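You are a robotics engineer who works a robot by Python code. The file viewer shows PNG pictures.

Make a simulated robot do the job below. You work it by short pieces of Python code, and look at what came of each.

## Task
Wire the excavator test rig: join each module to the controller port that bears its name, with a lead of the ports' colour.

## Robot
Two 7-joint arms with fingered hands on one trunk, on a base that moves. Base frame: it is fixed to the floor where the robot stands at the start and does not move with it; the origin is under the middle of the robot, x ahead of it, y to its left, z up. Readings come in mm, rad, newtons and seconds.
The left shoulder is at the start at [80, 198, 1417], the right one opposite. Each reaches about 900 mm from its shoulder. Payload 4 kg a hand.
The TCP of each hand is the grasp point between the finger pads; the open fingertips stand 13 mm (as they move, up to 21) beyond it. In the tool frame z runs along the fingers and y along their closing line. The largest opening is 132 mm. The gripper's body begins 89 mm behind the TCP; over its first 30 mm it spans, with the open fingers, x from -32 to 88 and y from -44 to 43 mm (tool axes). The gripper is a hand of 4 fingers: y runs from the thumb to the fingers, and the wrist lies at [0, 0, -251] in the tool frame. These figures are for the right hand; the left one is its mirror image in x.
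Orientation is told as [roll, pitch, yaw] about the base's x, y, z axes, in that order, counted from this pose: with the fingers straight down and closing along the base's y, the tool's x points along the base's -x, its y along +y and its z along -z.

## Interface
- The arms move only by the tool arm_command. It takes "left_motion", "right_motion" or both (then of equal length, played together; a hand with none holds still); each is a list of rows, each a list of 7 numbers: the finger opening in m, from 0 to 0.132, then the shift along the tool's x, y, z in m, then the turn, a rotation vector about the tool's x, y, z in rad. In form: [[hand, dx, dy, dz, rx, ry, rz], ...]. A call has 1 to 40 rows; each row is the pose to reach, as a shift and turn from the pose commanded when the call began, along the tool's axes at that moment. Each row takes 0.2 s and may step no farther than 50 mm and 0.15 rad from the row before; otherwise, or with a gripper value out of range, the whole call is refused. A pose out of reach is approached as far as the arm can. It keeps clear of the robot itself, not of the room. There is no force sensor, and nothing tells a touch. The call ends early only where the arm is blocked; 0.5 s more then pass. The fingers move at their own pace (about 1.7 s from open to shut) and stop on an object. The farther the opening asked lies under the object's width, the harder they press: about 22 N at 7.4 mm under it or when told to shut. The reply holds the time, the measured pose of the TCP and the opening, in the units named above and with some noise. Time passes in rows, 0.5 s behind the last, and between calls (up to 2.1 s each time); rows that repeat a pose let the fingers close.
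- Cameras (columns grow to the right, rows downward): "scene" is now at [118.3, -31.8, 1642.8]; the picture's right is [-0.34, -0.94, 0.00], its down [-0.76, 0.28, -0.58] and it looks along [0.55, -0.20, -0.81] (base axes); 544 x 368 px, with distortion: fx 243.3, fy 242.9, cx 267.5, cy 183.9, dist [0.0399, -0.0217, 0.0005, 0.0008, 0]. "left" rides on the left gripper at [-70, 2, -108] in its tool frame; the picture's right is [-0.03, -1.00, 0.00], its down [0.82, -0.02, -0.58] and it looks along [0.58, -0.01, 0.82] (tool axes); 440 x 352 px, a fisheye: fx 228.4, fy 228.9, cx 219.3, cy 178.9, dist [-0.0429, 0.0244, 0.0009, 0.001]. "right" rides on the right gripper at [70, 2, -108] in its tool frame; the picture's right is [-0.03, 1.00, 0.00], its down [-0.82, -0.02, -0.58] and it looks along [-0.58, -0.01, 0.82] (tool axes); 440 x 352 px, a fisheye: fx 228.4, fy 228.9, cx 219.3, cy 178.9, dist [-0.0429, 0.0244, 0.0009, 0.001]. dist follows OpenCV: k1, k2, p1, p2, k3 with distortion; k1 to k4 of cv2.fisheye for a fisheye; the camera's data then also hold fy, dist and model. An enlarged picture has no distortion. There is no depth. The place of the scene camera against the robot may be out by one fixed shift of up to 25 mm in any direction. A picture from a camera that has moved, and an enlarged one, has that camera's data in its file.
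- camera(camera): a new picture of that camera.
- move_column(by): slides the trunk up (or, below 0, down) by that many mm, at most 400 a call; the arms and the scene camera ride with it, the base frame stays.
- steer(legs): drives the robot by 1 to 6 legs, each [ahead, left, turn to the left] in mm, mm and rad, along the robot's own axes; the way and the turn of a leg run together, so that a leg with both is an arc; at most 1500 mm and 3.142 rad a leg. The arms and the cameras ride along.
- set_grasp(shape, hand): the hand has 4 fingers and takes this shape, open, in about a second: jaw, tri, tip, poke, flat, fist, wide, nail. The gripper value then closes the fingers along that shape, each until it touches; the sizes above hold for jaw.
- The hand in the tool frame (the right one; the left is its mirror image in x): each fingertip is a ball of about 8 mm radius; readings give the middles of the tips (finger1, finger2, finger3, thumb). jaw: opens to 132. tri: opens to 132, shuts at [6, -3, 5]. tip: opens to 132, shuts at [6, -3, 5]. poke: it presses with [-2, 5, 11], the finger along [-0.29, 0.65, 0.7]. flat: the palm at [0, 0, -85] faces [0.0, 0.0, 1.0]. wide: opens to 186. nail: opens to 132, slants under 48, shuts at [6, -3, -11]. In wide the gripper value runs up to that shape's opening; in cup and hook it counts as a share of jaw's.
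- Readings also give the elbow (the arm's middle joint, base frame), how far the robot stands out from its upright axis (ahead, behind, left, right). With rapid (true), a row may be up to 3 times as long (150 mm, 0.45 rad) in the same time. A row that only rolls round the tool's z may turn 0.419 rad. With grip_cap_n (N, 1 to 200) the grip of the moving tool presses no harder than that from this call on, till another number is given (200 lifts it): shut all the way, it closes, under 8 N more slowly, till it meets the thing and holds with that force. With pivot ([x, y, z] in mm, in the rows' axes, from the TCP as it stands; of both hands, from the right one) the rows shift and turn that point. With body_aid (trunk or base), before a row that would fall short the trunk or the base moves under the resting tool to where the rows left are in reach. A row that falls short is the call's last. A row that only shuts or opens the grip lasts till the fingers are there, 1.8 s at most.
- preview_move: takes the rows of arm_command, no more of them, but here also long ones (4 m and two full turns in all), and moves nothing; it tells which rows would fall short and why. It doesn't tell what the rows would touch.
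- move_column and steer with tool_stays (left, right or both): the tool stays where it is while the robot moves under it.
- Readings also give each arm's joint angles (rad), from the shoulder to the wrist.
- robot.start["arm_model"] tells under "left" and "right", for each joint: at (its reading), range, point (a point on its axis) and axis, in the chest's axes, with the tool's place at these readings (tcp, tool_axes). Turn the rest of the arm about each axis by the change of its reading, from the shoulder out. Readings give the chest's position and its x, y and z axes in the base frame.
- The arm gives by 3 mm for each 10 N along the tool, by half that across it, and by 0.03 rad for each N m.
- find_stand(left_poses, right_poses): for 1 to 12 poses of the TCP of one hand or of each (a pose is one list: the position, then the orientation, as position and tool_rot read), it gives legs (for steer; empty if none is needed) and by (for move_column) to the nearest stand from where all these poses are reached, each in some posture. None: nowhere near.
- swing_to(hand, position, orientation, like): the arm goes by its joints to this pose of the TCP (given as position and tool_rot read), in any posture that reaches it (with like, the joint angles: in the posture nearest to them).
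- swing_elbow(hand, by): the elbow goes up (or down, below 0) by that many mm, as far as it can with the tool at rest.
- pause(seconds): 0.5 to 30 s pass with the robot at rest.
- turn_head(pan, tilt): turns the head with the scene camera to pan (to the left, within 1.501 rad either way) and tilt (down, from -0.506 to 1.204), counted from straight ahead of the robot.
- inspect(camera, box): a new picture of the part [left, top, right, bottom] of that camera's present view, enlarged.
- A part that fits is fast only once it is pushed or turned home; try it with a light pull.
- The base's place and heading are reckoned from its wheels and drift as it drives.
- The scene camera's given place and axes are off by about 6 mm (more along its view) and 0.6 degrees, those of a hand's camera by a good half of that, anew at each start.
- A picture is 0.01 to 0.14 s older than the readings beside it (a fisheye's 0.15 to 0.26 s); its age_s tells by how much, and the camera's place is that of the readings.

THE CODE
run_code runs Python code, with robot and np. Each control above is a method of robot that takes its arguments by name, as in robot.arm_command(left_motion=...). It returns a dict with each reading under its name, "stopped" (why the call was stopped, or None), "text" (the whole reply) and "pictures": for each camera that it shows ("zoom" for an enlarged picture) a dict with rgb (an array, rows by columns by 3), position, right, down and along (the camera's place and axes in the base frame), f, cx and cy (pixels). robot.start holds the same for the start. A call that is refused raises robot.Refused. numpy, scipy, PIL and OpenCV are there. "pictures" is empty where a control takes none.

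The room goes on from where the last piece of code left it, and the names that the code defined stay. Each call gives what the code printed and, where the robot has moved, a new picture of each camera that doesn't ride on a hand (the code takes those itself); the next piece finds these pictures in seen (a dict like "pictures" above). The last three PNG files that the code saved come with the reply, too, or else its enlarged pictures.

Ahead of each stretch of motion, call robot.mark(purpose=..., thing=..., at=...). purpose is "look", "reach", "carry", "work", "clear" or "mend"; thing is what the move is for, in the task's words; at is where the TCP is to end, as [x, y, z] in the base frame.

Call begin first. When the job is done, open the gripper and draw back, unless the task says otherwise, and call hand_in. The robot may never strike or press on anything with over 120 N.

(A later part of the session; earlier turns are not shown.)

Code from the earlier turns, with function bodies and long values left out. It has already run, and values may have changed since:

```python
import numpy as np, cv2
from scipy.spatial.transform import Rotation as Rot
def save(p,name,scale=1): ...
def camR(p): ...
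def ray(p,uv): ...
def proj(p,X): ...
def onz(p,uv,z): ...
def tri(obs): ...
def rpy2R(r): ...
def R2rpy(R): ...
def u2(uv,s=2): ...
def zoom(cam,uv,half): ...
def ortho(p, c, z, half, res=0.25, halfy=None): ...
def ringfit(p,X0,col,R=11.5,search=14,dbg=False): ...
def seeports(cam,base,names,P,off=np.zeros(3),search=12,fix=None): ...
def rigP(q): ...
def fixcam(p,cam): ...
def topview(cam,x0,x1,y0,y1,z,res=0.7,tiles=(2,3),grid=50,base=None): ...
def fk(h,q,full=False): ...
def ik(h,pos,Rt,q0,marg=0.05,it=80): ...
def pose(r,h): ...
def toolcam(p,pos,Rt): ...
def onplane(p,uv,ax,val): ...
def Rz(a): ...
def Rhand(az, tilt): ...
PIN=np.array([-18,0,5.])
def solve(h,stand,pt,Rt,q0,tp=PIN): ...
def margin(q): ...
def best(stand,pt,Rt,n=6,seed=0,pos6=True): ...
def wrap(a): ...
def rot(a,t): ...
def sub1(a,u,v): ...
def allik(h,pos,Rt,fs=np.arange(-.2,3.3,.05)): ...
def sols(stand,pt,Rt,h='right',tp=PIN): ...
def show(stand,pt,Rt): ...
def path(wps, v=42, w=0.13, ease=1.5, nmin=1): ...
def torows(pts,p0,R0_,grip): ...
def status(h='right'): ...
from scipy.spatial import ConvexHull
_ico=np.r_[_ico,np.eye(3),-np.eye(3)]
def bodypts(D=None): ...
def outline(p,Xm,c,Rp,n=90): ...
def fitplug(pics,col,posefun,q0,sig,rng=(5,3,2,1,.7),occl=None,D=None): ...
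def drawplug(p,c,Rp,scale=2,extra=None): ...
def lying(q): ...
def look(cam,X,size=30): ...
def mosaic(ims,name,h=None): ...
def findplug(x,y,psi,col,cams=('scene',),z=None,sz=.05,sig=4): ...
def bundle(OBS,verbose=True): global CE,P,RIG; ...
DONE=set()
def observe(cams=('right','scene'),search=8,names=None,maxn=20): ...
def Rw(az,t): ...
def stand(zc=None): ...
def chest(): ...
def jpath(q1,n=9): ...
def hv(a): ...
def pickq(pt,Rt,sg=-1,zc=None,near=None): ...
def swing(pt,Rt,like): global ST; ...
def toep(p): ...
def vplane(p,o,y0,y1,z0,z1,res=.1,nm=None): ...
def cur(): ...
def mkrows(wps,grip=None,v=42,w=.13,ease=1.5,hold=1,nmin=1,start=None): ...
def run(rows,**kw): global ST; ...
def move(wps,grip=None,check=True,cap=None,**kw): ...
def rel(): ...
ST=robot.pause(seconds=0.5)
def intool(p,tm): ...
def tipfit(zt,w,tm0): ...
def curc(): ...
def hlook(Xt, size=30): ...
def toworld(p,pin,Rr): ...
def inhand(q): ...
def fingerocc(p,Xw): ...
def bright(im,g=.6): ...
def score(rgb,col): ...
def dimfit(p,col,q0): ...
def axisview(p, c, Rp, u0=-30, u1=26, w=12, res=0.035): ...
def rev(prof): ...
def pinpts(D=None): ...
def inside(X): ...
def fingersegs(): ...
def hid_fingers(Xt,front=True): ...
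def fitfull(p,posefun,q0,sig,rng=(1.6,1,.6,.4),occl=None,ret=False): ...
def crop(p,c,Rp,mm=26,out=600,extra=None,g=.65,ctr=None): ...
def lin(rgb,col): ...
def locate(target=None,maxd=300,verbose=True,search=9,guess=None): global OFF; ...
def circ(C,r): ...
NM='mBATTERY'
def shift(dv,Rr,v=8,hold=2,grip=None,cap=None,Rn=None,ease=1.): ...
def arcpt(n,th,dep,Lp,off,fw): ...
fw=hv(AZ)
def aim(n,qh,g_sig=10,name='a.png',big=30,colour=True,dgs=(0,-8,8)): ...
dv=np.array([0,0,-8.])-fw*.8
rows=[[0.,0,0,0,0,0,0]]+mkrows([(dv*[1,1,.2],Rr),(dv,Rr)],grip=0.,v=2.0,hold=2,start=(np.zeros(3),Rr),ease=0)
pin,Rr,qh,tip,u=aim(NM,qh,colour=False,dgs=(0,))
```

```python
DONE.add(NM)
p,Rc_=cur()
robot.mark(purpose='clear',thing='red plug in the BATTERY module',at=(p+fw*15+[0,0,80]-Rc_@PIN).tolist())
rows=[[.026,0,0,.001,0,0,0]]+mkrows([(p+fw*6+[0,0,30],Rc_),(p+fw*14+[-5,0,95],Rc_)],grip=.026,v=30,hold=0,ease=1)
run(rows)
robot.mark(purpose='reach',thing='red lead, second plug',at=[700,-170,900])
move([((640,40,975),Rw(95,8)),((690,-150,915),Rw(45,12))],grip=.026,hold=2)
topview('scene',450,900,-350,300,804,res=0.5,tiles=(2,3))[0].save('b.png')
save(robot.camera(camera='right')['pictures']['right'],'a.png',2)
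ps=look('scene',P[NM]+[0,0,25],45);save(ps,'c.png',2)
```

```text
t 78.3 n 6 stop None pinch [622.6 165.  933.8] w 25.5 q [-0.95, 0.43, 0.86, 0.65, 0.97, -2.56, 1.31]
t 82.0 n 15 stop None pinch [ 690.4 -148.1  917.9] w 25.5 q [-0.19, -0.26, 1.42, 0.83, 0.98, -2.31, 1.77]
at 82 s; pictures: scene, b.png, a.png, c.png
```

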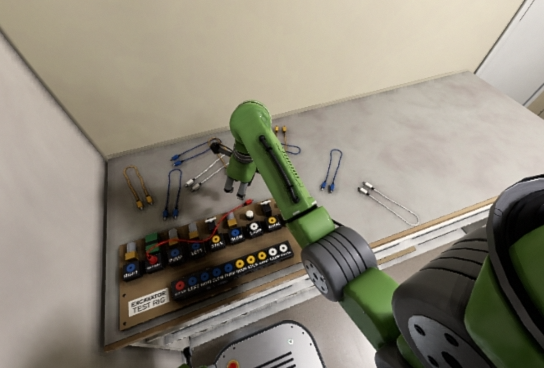

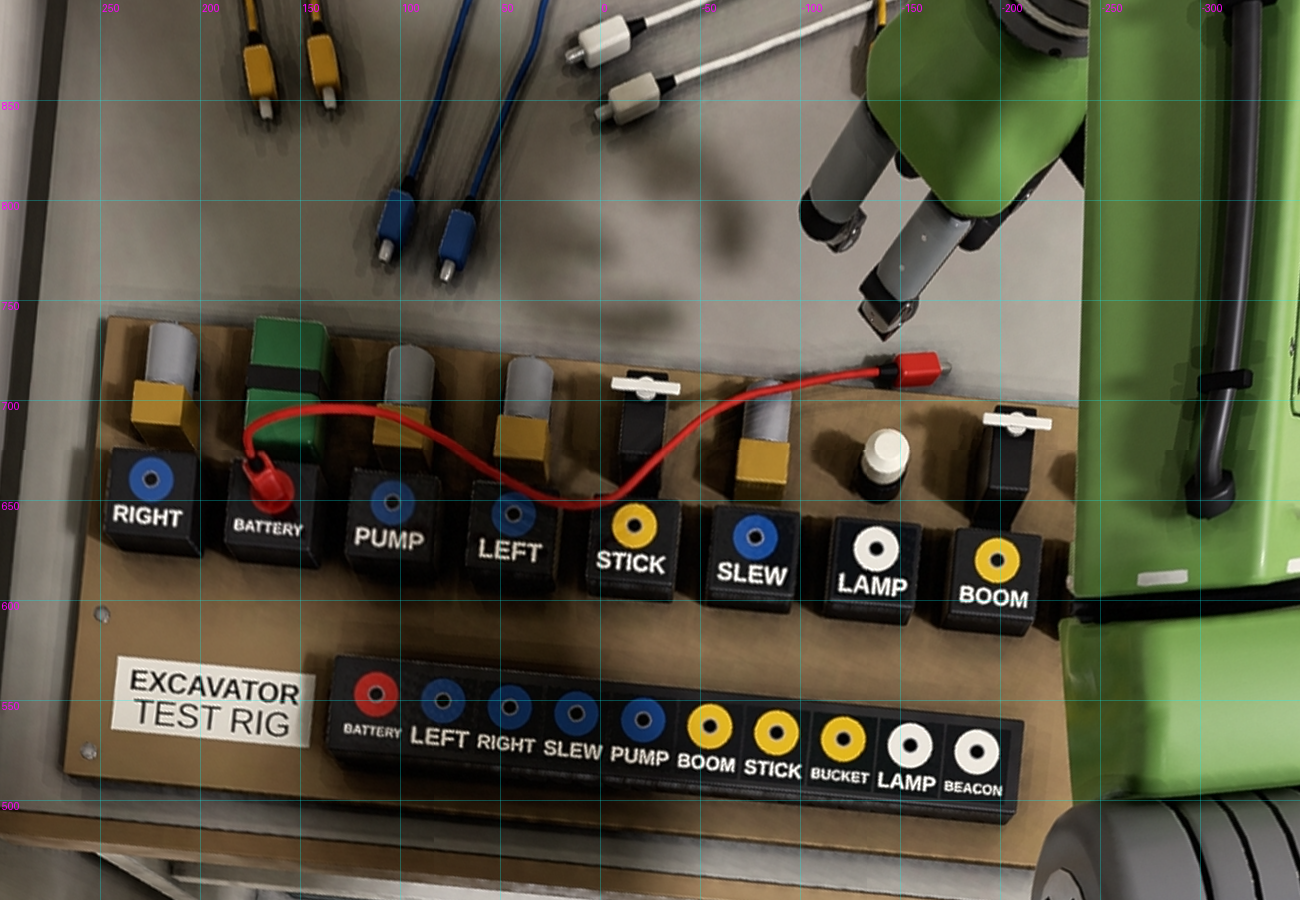

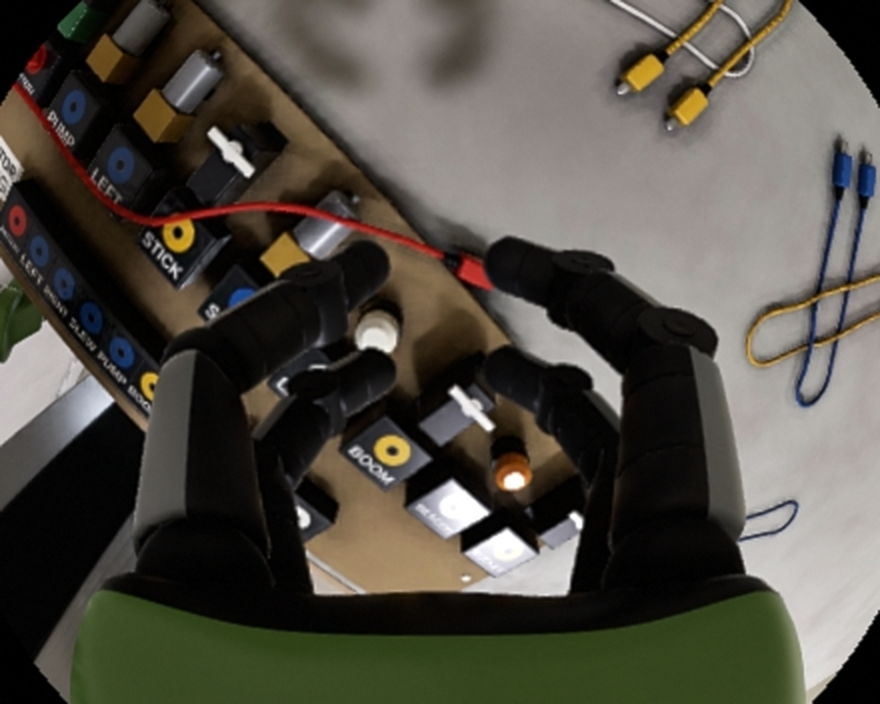

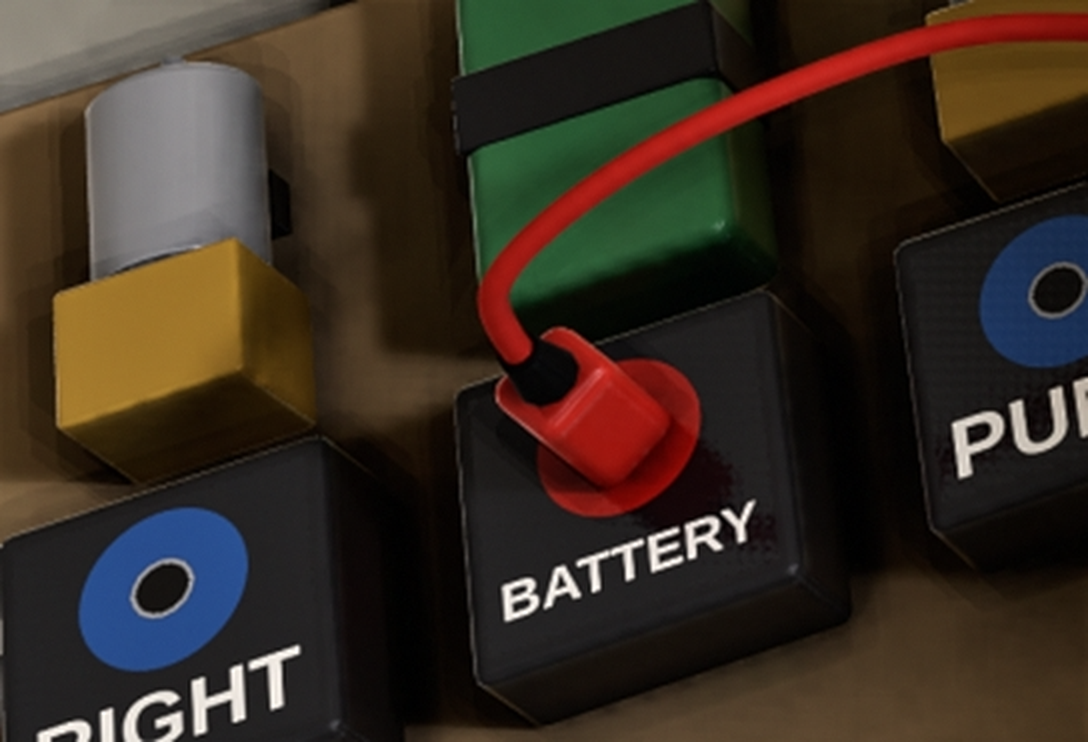

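```python
def standing(n):
    def f(q):
        M=Rz(np.radians(q[1]))@np.array([[0,0,1],[0,1,0],[-1,0,0.]]);return P[n]+[q[2],q[3],12+q[0]],M
    return f
def free(q):
    # x,y,z, heading, pitch (pin down +), roll
    return np.array(q[:3],float),Rot.from_euler('ZYX',np.radians(q[3:6])).as_matrix()
def scenelook(X,size=30):
    return look('scene',X,size)
observe(cams=('scene',))
ps=look('scene',P[NM]+[0,0,15],30);o=fitfull(ps,standing(NM),[0,122,0,0],[3,8,.2,.2],rng=(2.5,1.6,1,.6));print(o);i1=crop(ps,*standing(NM)(o[0]))
pin,Rr=locate()
X=np.array([713,-157,807.]);p1=look('scene',X,25);p2=toworld(hlook(Rr.T@(X-pin)+PIN,28),pin,Rr)
q=fitplug([p1,p2],'r',free,[713,-157,807,-88,12,0],[5,5,5,10,10,10])[0];print(q)
o=fitfull(p1,free,q,[1,1,1,5,8,15]);print(o)
mosaic([i1,crop(p1,*free(o[0])),crop(p2,*free(o[0]))],'a.png')
hp=toworld(hlook(Rr.T@(np.array([665,-170,830])-pin)+PIN,70),pin,Rr);sp=look('scene',np.array([665,-140,830]),70)
mosaic([cv2.resize(hp['rgb'],(800,800),interpolation=cv2.INTER_CUBIC),cv2.resize(sp['rgb'],(1173,800),interpolation=cv2.INTER_CUBIC)],'b.png')
```

```text
scene 17 offset [0.34 0.02 0.  ] sd [0.12 0.19 0.  ]
(array([  0.94, 122.7 ,  -0.11,   0.14]), 107, 127)
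loc off [ 3.  -1.7  0.1] rot [-0.08  0.03 -0.1 ] inl 247/249 {'mLEFT': 72, 'mSTICK': 62, 'mBOOM': 72, 'mBEACON': 43}
[ 713.19 -156.59  807.01  -74.3    21.18    2.1 ]
(array([ 713.62, -156.58,  806.32,  -73.66,   21.43,    9.28]), 127, 155)
at 82 s; pictures: a.png, b.png
```

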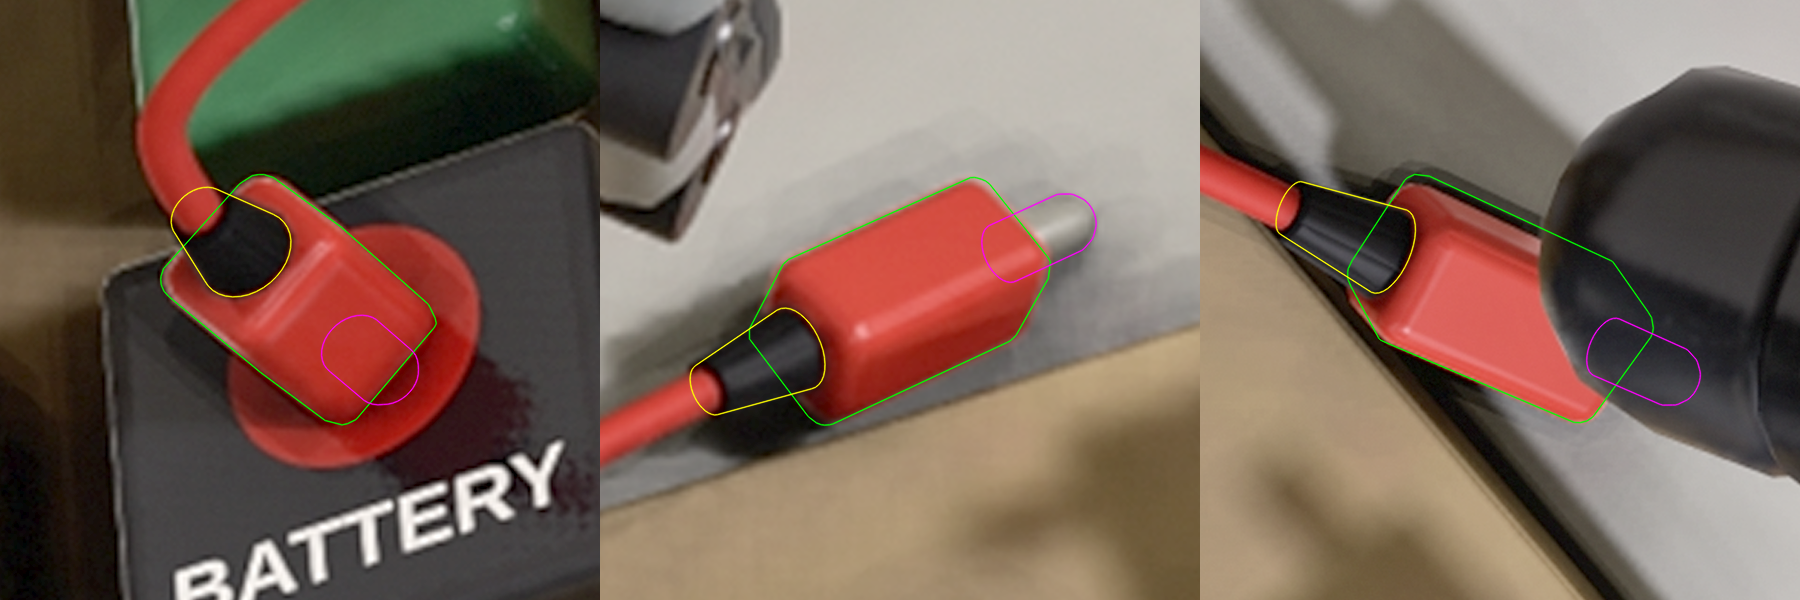

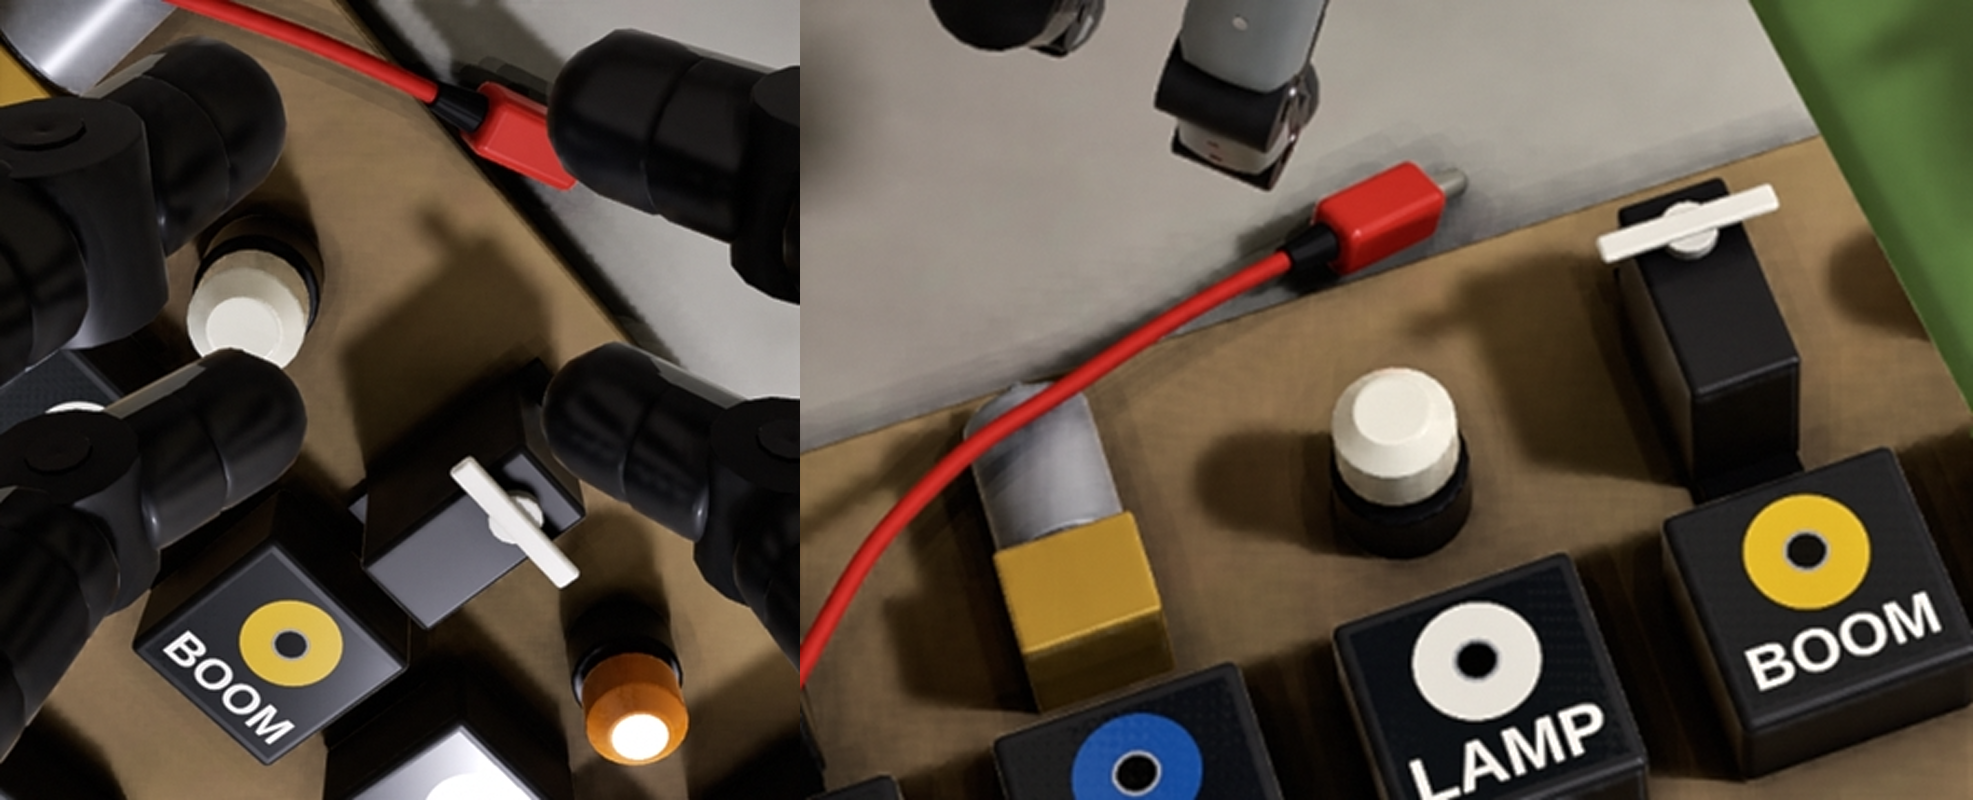

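```python
Rt=Rw(90,0);land=np.array([712.5,-151.,815.6])
robot.mark(purpose='reach',thing='red lead, second plug',at=(land+[28,0,-5]-Rt@PIN).tolist())
run(mkrows([(land+[8,0,55],Rw(84,2)),(land+[3,0,24],Rt)],grip=.026,v=25,hold=2,start=(pin,Rr)))
pin,Rr=locate();print(pin,cur()[0])
def handplug(pin,Rr,X,size=28):return toworld(hlook(Rr.T@(np.asarray(X,float)-pin)+PIN,size),pin,Rr)
def occw(pin,Rr):return lambda Xw:hid_fingers((Xw-pin)@Rr+PIN)
p2=handplug(pin,Rr,o[0][:3],34);o2=fitfull(p2,free,o[0],[2,2,2,5,8,15],rng=(2.5,1.6,1,.6),occl=occw(pin,Rr));print(o2)
mosaic([crop(p2,*free(o2[0]),mm=34,out=700),cv2.resize(robot.camera(camera='right')['pictures']['right']['rgb'],(875,700),interpolation=cv2.INTER_CUBIC)],'a.png')
```

```text
t 84.3 n 11 stop None pinch [ 712.2 -151.8  836.3] w 25.5 q [-0.26, -0.01, 1.04, 0.78, 0.83, -2.28, 1.0]
loc off [ 4.1 -0.4 -1.9] rot [-0.2   0.19 -0.41] inl 258/258 {'mSLEW': 72, 'mLAMP': 42, 'cLAMP': 72, 'cBEACON': 72}
[ 715.64 -148.46  836.72] [ 712.23 -151.76  836.27]
(array([ 713.25, -156.27,  805.95,  -74.32,   21.86,   -1.08]), 107, 137)
at 84 s; pictures: scene, a.png
```

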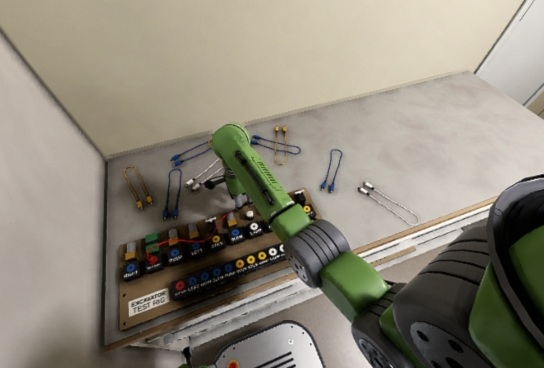

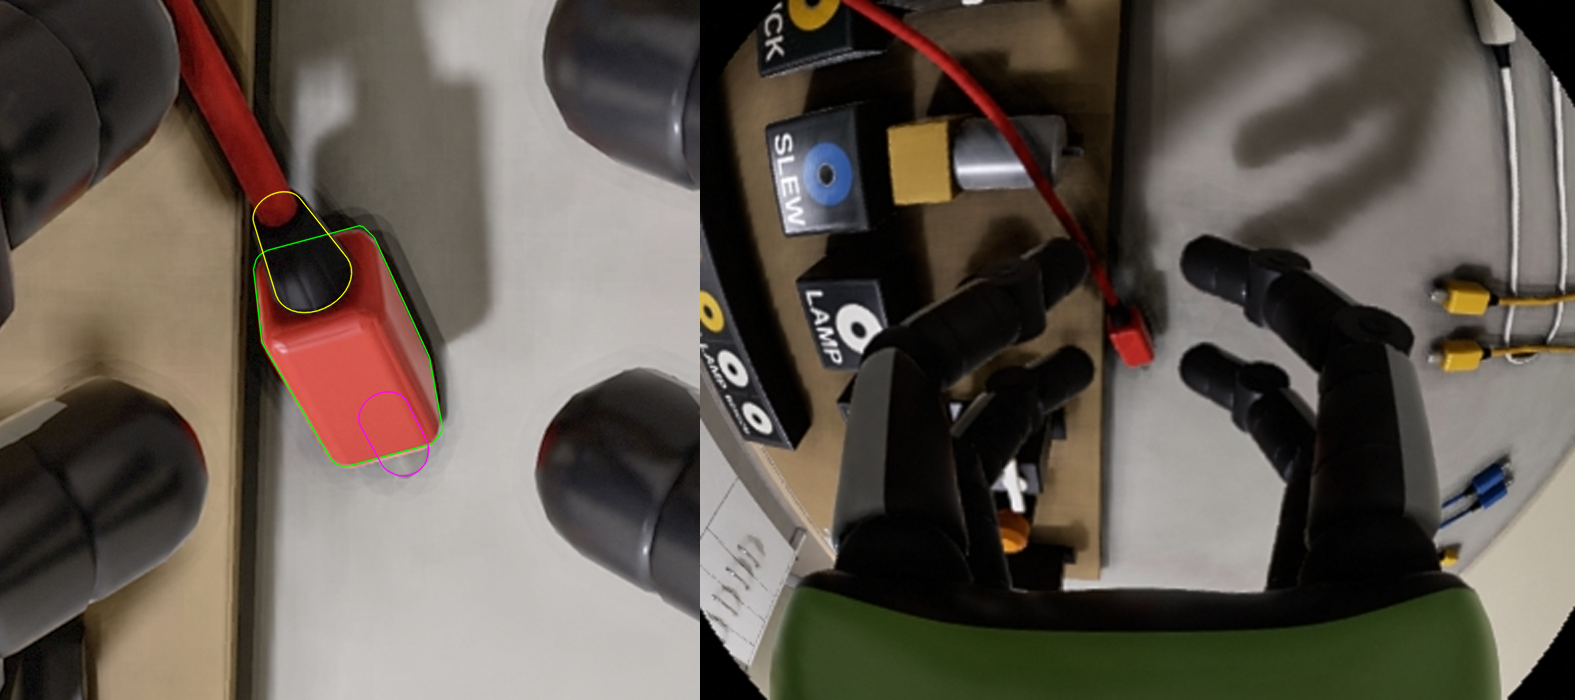

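```python
land=np.array([710.5,-153.,815.4])
run(mkrows([(land+[0,0,9],Rt),(land,Rt),(land+[12,0,-.3],Rt),(land+[26,0,-1.5],Rt),(land+[36,0,-4],Rt)],grip=.026,v=7,hold=2,start=(pin,Rr),ease=1))
pin,Rr=locate();print(pin,cur()[0],ST['right_fingertips'])
p2=handplug(pin,Rr,pin-[5,0,3],34);save(p2,'b.png',2)
q=fitplug([p2],'r',free,[pin[0]-6,pin[1]-3,806,-85,18,0],[5,5,3,10,10,10],occl=occw(pin,Rr))[0]
o2=fitfull(p2,free,q,[2,2,2,5,8,15],rng=(2.5,1.6,1,.6),occl=occw(pin,Rr));print(o2)
mosaic([crop(p2,*free(o2[0]),mm=34,out=700),cv2.resize(robot.camera(camera='right')['pictures']['right']['rgb'],(875,700),interpolation=cv2.INTER_CUBIC)],'a.png')
```

```text
t 86.8 n 12 stop None pinch [ 744.6 -156.4  813.5] w 26.4 q [-0.25, 0.16, 0.87, 0.69, 0.74, -2.14, 0.88]
loc off [ 2.9  0.7 -1.1] rot [-0.12  0.02 -0.08] inl 144/144 {'mLAMP': 72, 'mBOOM': 72}
[ 747.25 -152.46  812.11] [ 744.62 -156.39  813.46] [[18.4, 20.8, 4.6], [-17.5, 21.4, 3.5], [-18.1, -20.8, 5.9], [18.3, -21.6, 5.2]]
Traceback (most recent call last):
  File "code58", line 6, in <module>
    q=fitplug([p2],'r',free,[pin[0]-6,pin[1]-3,806,-85,18,0],[5,5,3,10,10,10],occl=occw(pin,Rr))[0]
      ~~~~~~~^^^^^^^^^^^^^^^^^^^^^^^^^^^^^^^^^^^^^^^^^^^^^^^^^^^^^^^^^^^^^^^^^^^^^^^^^^^^^^^^^^^
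TypeError: occw.<locals>.<lambda>() takes 1 positional argument but 2 were given
at 87 s; pictures: scene, b.png
```

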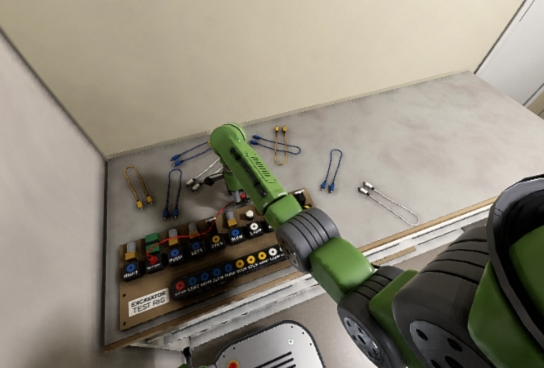

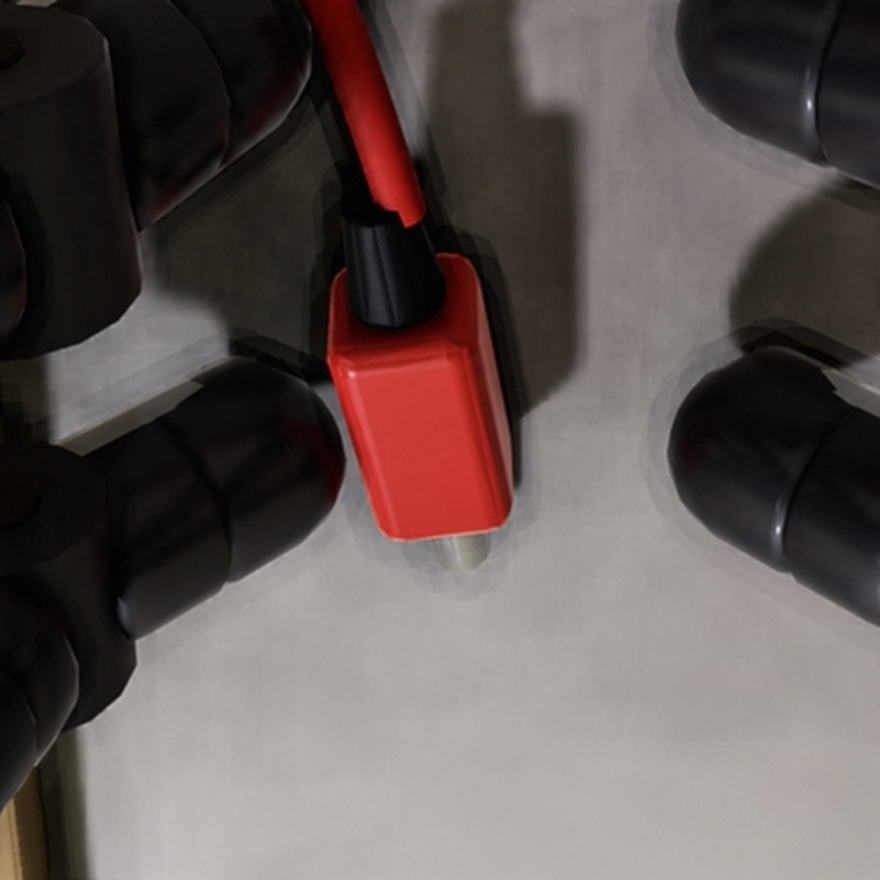

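```python
def seeplug(pin,Rr,q0,col,sig=(5,5,3,10,8,8),size=32,name='a.png'):
    p2=handplug(pin,Rr,q0[:3],size);oc=occw(pin,Rr);best=None
    q=fitplug([p2],col,free,q0,list(sig),occl=lambda p,X:oc(X))[0]
    for qq in(q,np.r_[q[:3],q0[3:]]):
        o=fitfull(p2,free,qq,[2,2,min(2,sig[2]),5,sig[4],sig[5]],rng=(2.5,1.6,1,.6,.4),occl=oc)
        if best is None or o[1]>best[1]:best=o
    print('plug',best[0].round(1),best[1:]);save(crop(p2,*free(best[0]),mm=size,out=700),name)
    return best[0]
qp=seeplug(pin,Rr,[740,-155,806,-80,12,0],'r');c,Rp=free(qp);print(((pin-c)@Rp).round(1))
```

```text
plug [ 740.9 -150.8  807.9  -83.6   22.5   -1.4] (86, 126)
[0.6 6.  4.9]
at 87 s; pictures: a.png
```

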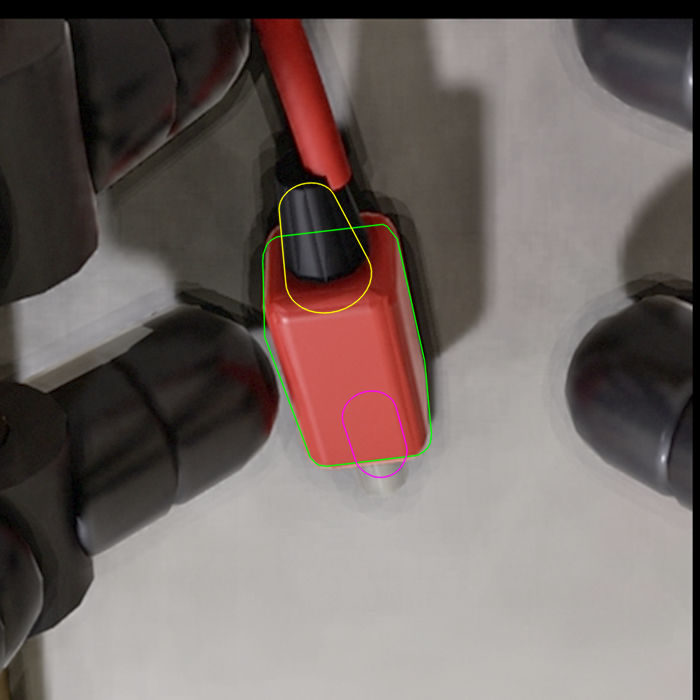

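```python
def seeplug(pin,Rr,q0,col,sig=(5,5,3,10,8,8),size=32,name='a.png',pitches=(0,8,16)):
    p2=handplug(pin,Rr,q0[:3],size);oc=occw(pin,Rr);best=None
    for pt in pitches:
        qa=np.array(q0,float);qa[4]=pt
        q=fitplug([p2],col,free,qa,[sig[0],sig[1],sig[2],sig[3],1,2],occl=lambda p,X:oc(X))[0]
        o=fitfull(p2,free,q,[2,2,min(2,sig[2]),5,min(4,sig[4]),sig[5]],rng=(2.,1.4,1,.6,.4),occl=oc)
        if best is None or o[1]>best[1]:best=o
    print('plug',best[0].round(1),best[1:]);save(crop(p2,*free(best[0]),mm=size,out=700),name)
    return best[0]
qp=seeplug(pin,Rr,[740,-152,805,-82,8,0],'r');c,Rp=free(qp);print(((pin-c)@Rp).round(1))
```

```text
plug [ 740.6 -152.7  803.8  -82.9   11.3    0.7] (108, 139)
[-1.1  6.7  8.2]
at 87 s; pictures: a.png
```

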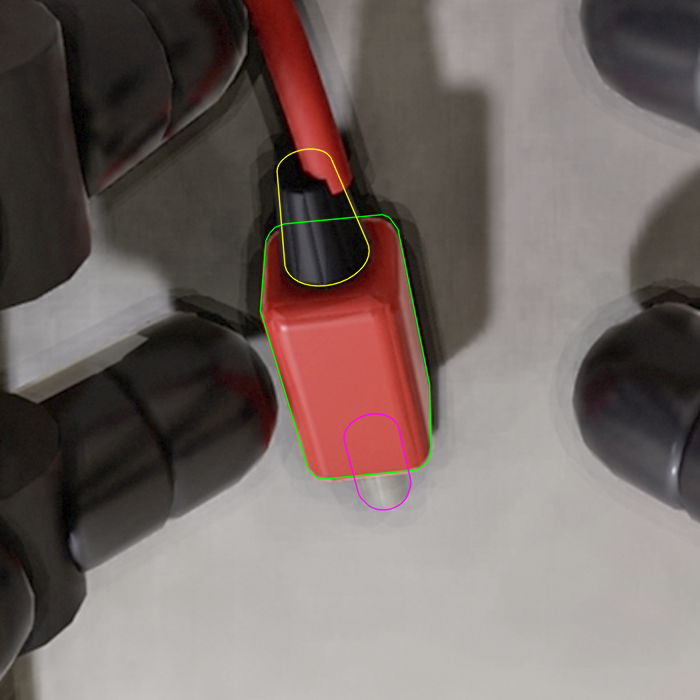

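```python
ZT=796.7;ZP=802.7
tgt=c-5*Rp[:,0];tgt[2]=805.2;Rt=Rw(qp[3]+180,0)
rows=mkrows([(tgt+[1,-1,2],Rt),(tgt,Rt)],grip=.026,v=4,w=.05,hold=1,start=(pin,Rr),ease=0);rows+=[[.007]+rows[-1][1:]]
run(rows,grip_cap_n=12);print(ST['right_fingertips']);print(locate()[0],tgt)
p,Rc_=cur();robot.mark(purpose='carry',thing='red lead, second plug',at=(p+[0,0,40]-Rc_@PIN).tolist())
move([(p+[0,0,15],Rc_),(p+[0,5,45],Rc_)],v=14,hold=1,check=False);print(ST['right_fingertips'])
def holdfit(col,g0,c0=None,name='a.png',dgs=(0,-10,10)):
    best=None
    for dg in dgs:
        g=np.radians(g0+dg);u=np.array([-np.sin(g),0,np.cos(g)]);n=np.array([np.cos(g),0,np.sin(g)])*np.sign(g0)
        cc=PIN+5*u+2.5*n if c0 is None else c0
        if dg==dgs[0]:ph=hlook(cc,32)
        q=fitplug([ph],col,inhand,np.r_[cc,g0+dg,0,0],[5,2,5,1.5,4,3],rng=(4,3,2,1),occl=fingerocc)[0]
        o=fitfull(ph,inhand,q,[3,1.5,3,8,3,3],rng=(2.2,1.4,.9,.6,.4),occl=hid_fingers)
        if best is None or o[1]>best[1]:best=o
    c,Rp=inhand(best[0]);print('inhand',best[0].round(1),best[1:],'pinch u,off',((PIN-c)@Rp).round(1));save(crop(ph,c,Rp,mm=34,out=700),name);return best[0]
qh=holdfit('r',79)
```

```text
t 88.8 n 6 stop None pinch [ 737.1 -151.6  809.4] w 15.9 q [-0.26, 0.12, 0.88, 0.73, 0.74, -2.14, 0.78]
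[[18.6, 15.3, 4.8], [-18.2, 16.3, 5.2], [-18.6, -15.3, 4.8], [17.6, -14.5, 4.9]]
loc off [ 3.  -0.2 -2.8] rot [-0.18  0.09 -0.15] inl 234/235 {'mSLEW': 63, 'mLAMP': 72, 'mBOOM': 72, 'mBEACON': 28}
[ 740.77 -148.35  808.35] [ 740.03 -147.86  805.2 ]
t 90.5 n 6 stop None pinch [ 737.2 -147.1  850. ] w 5.5 q [-0.27, 0.12, 0.97, 0.74, 0.84, -2.3, 0.89]
[[17.2, 6.9, 3.8], [-18.0, 13.9, 6.1], [-18.8, -11.8, 5.7], [19.0, -9.0, 5.1]]
inhand [-21.6   0.5  11.6  76.5   2.8  -0.1] (92, 116) pinch u,off [-5.1 -0.2  5.5]
at 91 s; pictures: scene, a.png
```

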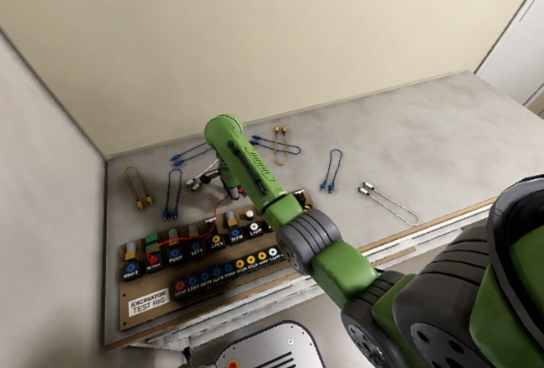

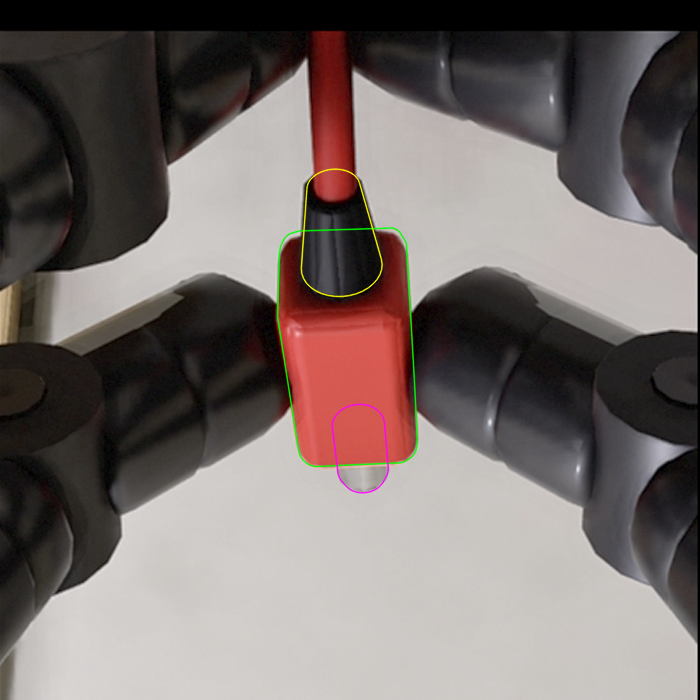

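```python
z=hlook(PIN+[22,0,0],45);save(bright(cv2.resize(z['rgb'],(880,880),interpolation=cv2.INTER_CUBIC)),'a.png')
p,Rc_=cur();ps=look('scene',p+[0,15,0],50);save(bright(cv2.resize(ps['rgb'],None,fx=2,fy=2,interpolation=cv2.INTER_CUBIC)),'b.png')
NM='cBATTERY';AZ=65;TL=58;Rt=Rw(AZ,TL);c,Rp=inhand(qh)
hov=P[NM]+[0,0,22]-Rt@(c+Rp[:,0]*19.5-PIN)
wps=[(p+[-15,20,75],Rw(92,10)),((610,0,960),Rw(75,40)),(hov+[5,-8,30],Rw(AZ+1,TL-2)),(hov,Rt)]
rows=mkrows(wps,hold=2);print(len(rows),robot.preview_move(right_motion=rows)['text'],hov)
print(show(stand(),hov,Rt))
```

```text
15 every row is in reach
right fingertips at the last pose, as now bent (base frame): [[557.0, 123.0, 908.0], [554.0, 105.0, 876.0], [532.0, 116.0, 876.0], [542.0, 130.0, 908.0]] [543.3  109.31 876.04]
 0.12 [-0.7, -1.0, 1.3, 1.4, -2.7, 1.0, -2.6]      0.62 [-0.7, -0.5, 0.5, 2.0, 0.9, -1.2, 1.3]
at 91 s; pictures: scene, a.png, b.png
```

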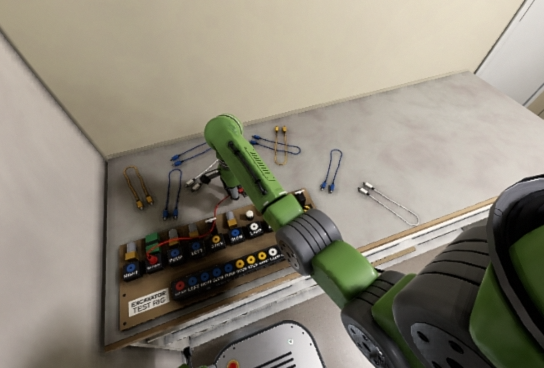

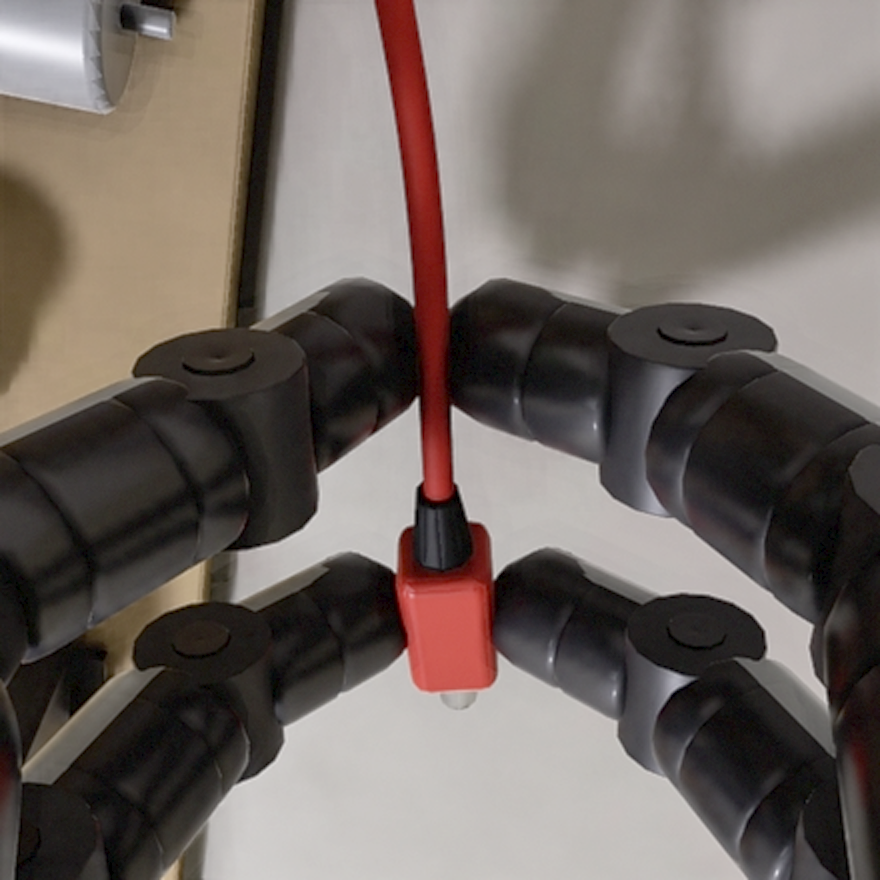

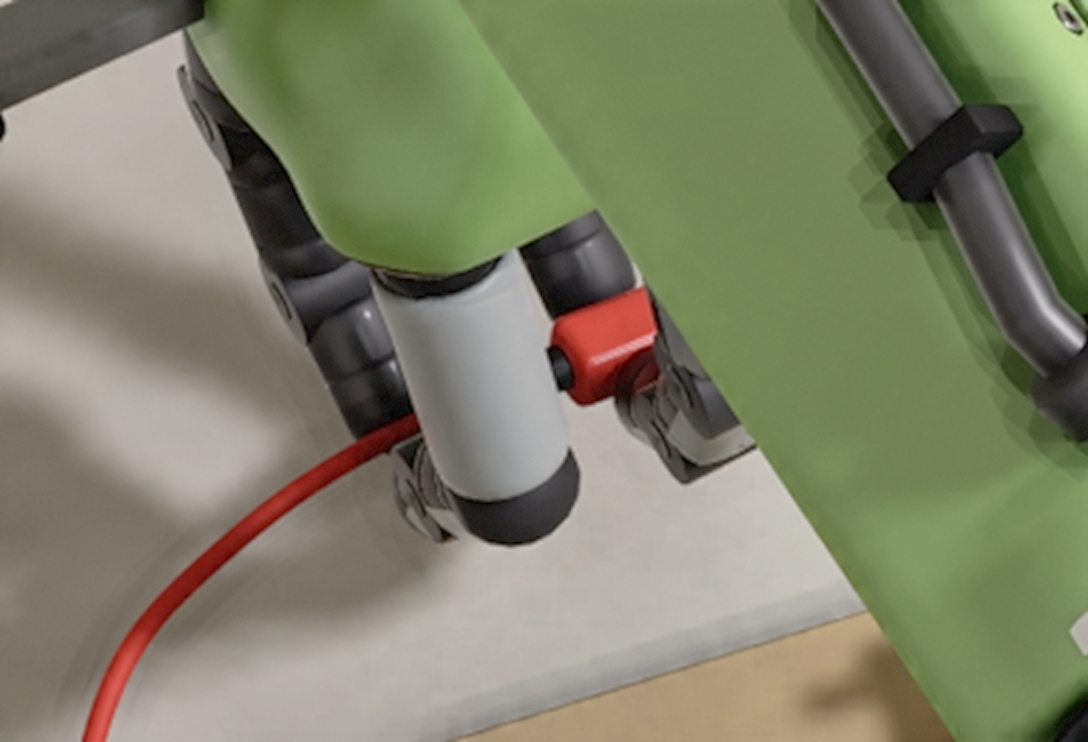

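```python
def armpts(q=None):
    c,Rc=chest();p,Rr,pts,axs=fk('right',ST['right_joint angles'] if q is None else q,True);return c+pts@Rc.T,axs@Rc.T,c+Rc@p,Rc@Rr
pts,axs,tp,_=armpts();W=pts[5]
z=look('scene',W-[0,0,40],130);im=cv2.resize(z['rgb'],None,fx=2,fy=2,interpolation=cv2.INTER_CUBIC)
def dl(im,z,A,B,cl):
    a,b=(proj(z,[A,B])*2+.5).astype(int);cv2.line(im,tuple(map(int,a)),tuple(map(int,b)),cl,2);cv2.circle(im,tuple(map(int,b)),5,cl,-1)
dl(im,z,W,W+axs[5]*60,(255,0,0));dl(im,z,W,W-axs[5]*60,(0,0,255));dl(im,z,W,tp,(255,255,0));dl(im,z,W,pts[4],(255,0,255))
uv=(proj(z,W+60*_ico)*2).astype(np.int32);cv2.polylines(im,[uv[ConvexHull(uv).vertices]],True,(255,255,255),1)
save(im,'a.png');print(axs[4:].round(2))
for AZ,TL in[(65,76),(50,76),(80,76),(65,68)]:
    Rt=Rw(AZ,TL);q=pickq(P[NM]+[0,0,17],Rt);pts,axs,_,_=armpts(q);print(AZ,TL,q.round(2),'wrist',pts[5].round(),'j6 axis',axs[5].round(2),'elbow',pts[3].round(),'p5',pts[4].round())
```

```text
[[ 0.95  0.17  0.25]
 [ 0.74 -0.46 -0.5 ]
 [ 0.   -0.   -1.  ]]
65 76 [-0.57 -0.6   0.41  1.74  1.42 -0.8   0.48] wrist [ 440. -116.  925.] j6 axis [ 0.49  0.1  -0.87] elbow [ 169. -254.  968.] p5 [ 255. -210.  929.]
50 76 [-0.86 -0.58  0.25  1.89  0.51 -0.29  1.19] wrist [386. -81. 925.] j6 axis [ 0.88 -0.2  -0.43] elbow [ 167. -292.  968.] p5 [ 237. -225.  930.]
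80 76 [-0.4  -0.39  0.3   1.69  1.65 -1.32  0.53] wrist [ 501. -135.  925.] j6 axis [ 0.48  0.22 -0.85] elbow [ 208. -226.  952.] p5 [ 303. -197.  919.]
65 68 [-0.61 -0.44  0.17  1.97  1.11 -0.93  0.88] wrist [ 446. -103.  958.] j6 axis [ 0.71 -0.05 -0.7 ] elbow [ 177. -253.  955.] p5 [ 266. -204.  932.]
at 91 s; pictures: a.png
```

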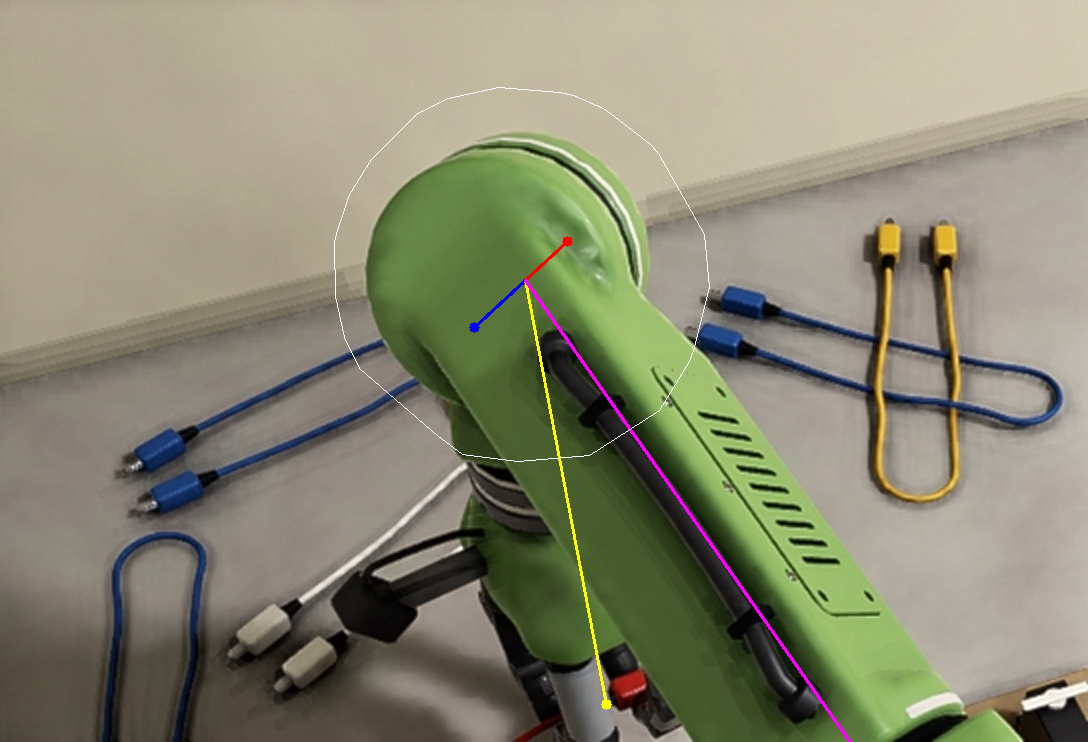

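```python
AZ=66;TL=74;Rt=Rw(AZ,TL);c,Rp=inhand(qh)
hov=P[NM]+[0,0,20]-Rt@(c+Rp[:,0]*19.5-PIN)
p,Rc_=cur()
robot.mark(purpose='carry',thing='red lead to the controller port BATTERY',at=(hov-Rt@PIN).tolist())
move([(p+[-25,35,85],Rw(90,14)),((605,30,1000),Rw(74,48)),(hov+[2,-4,45],Rw(AZ+1,TL-3)),(hov,Rt)],hold=2)
pin,Rr,qh,tip,u=aim(NM,qh)
save(robot.camera(camera='right')['pictures']['right'],'b.png',2)
save(robot.inspect(camera='scene',box=[100,190,300,330])['pictures']['zoom'],'c.png',2)
```

```text
t 94.6 n 16 stop None pinch [541.1 103.3 876.1] w 6.8 q [-0.56, -0.78, 0.72, 1.65, 1.36, -0.87, 0.58]
inhand [-16.2   2.5  11.9  76.5  20.4   0.5] (24, 97) pinch u,off [-0.8 -2.3  7.1] | axis [ 0.3  -0.18 -0.94] tilt 20.5 tip-port [ 9.4  0.2 28.1] pinch-port [-1.7 -1.8 46.6] OFF [ 1.5  1.1 -0.5]
at 95 s; pictures: scene, a.png, b.png, c.png
```

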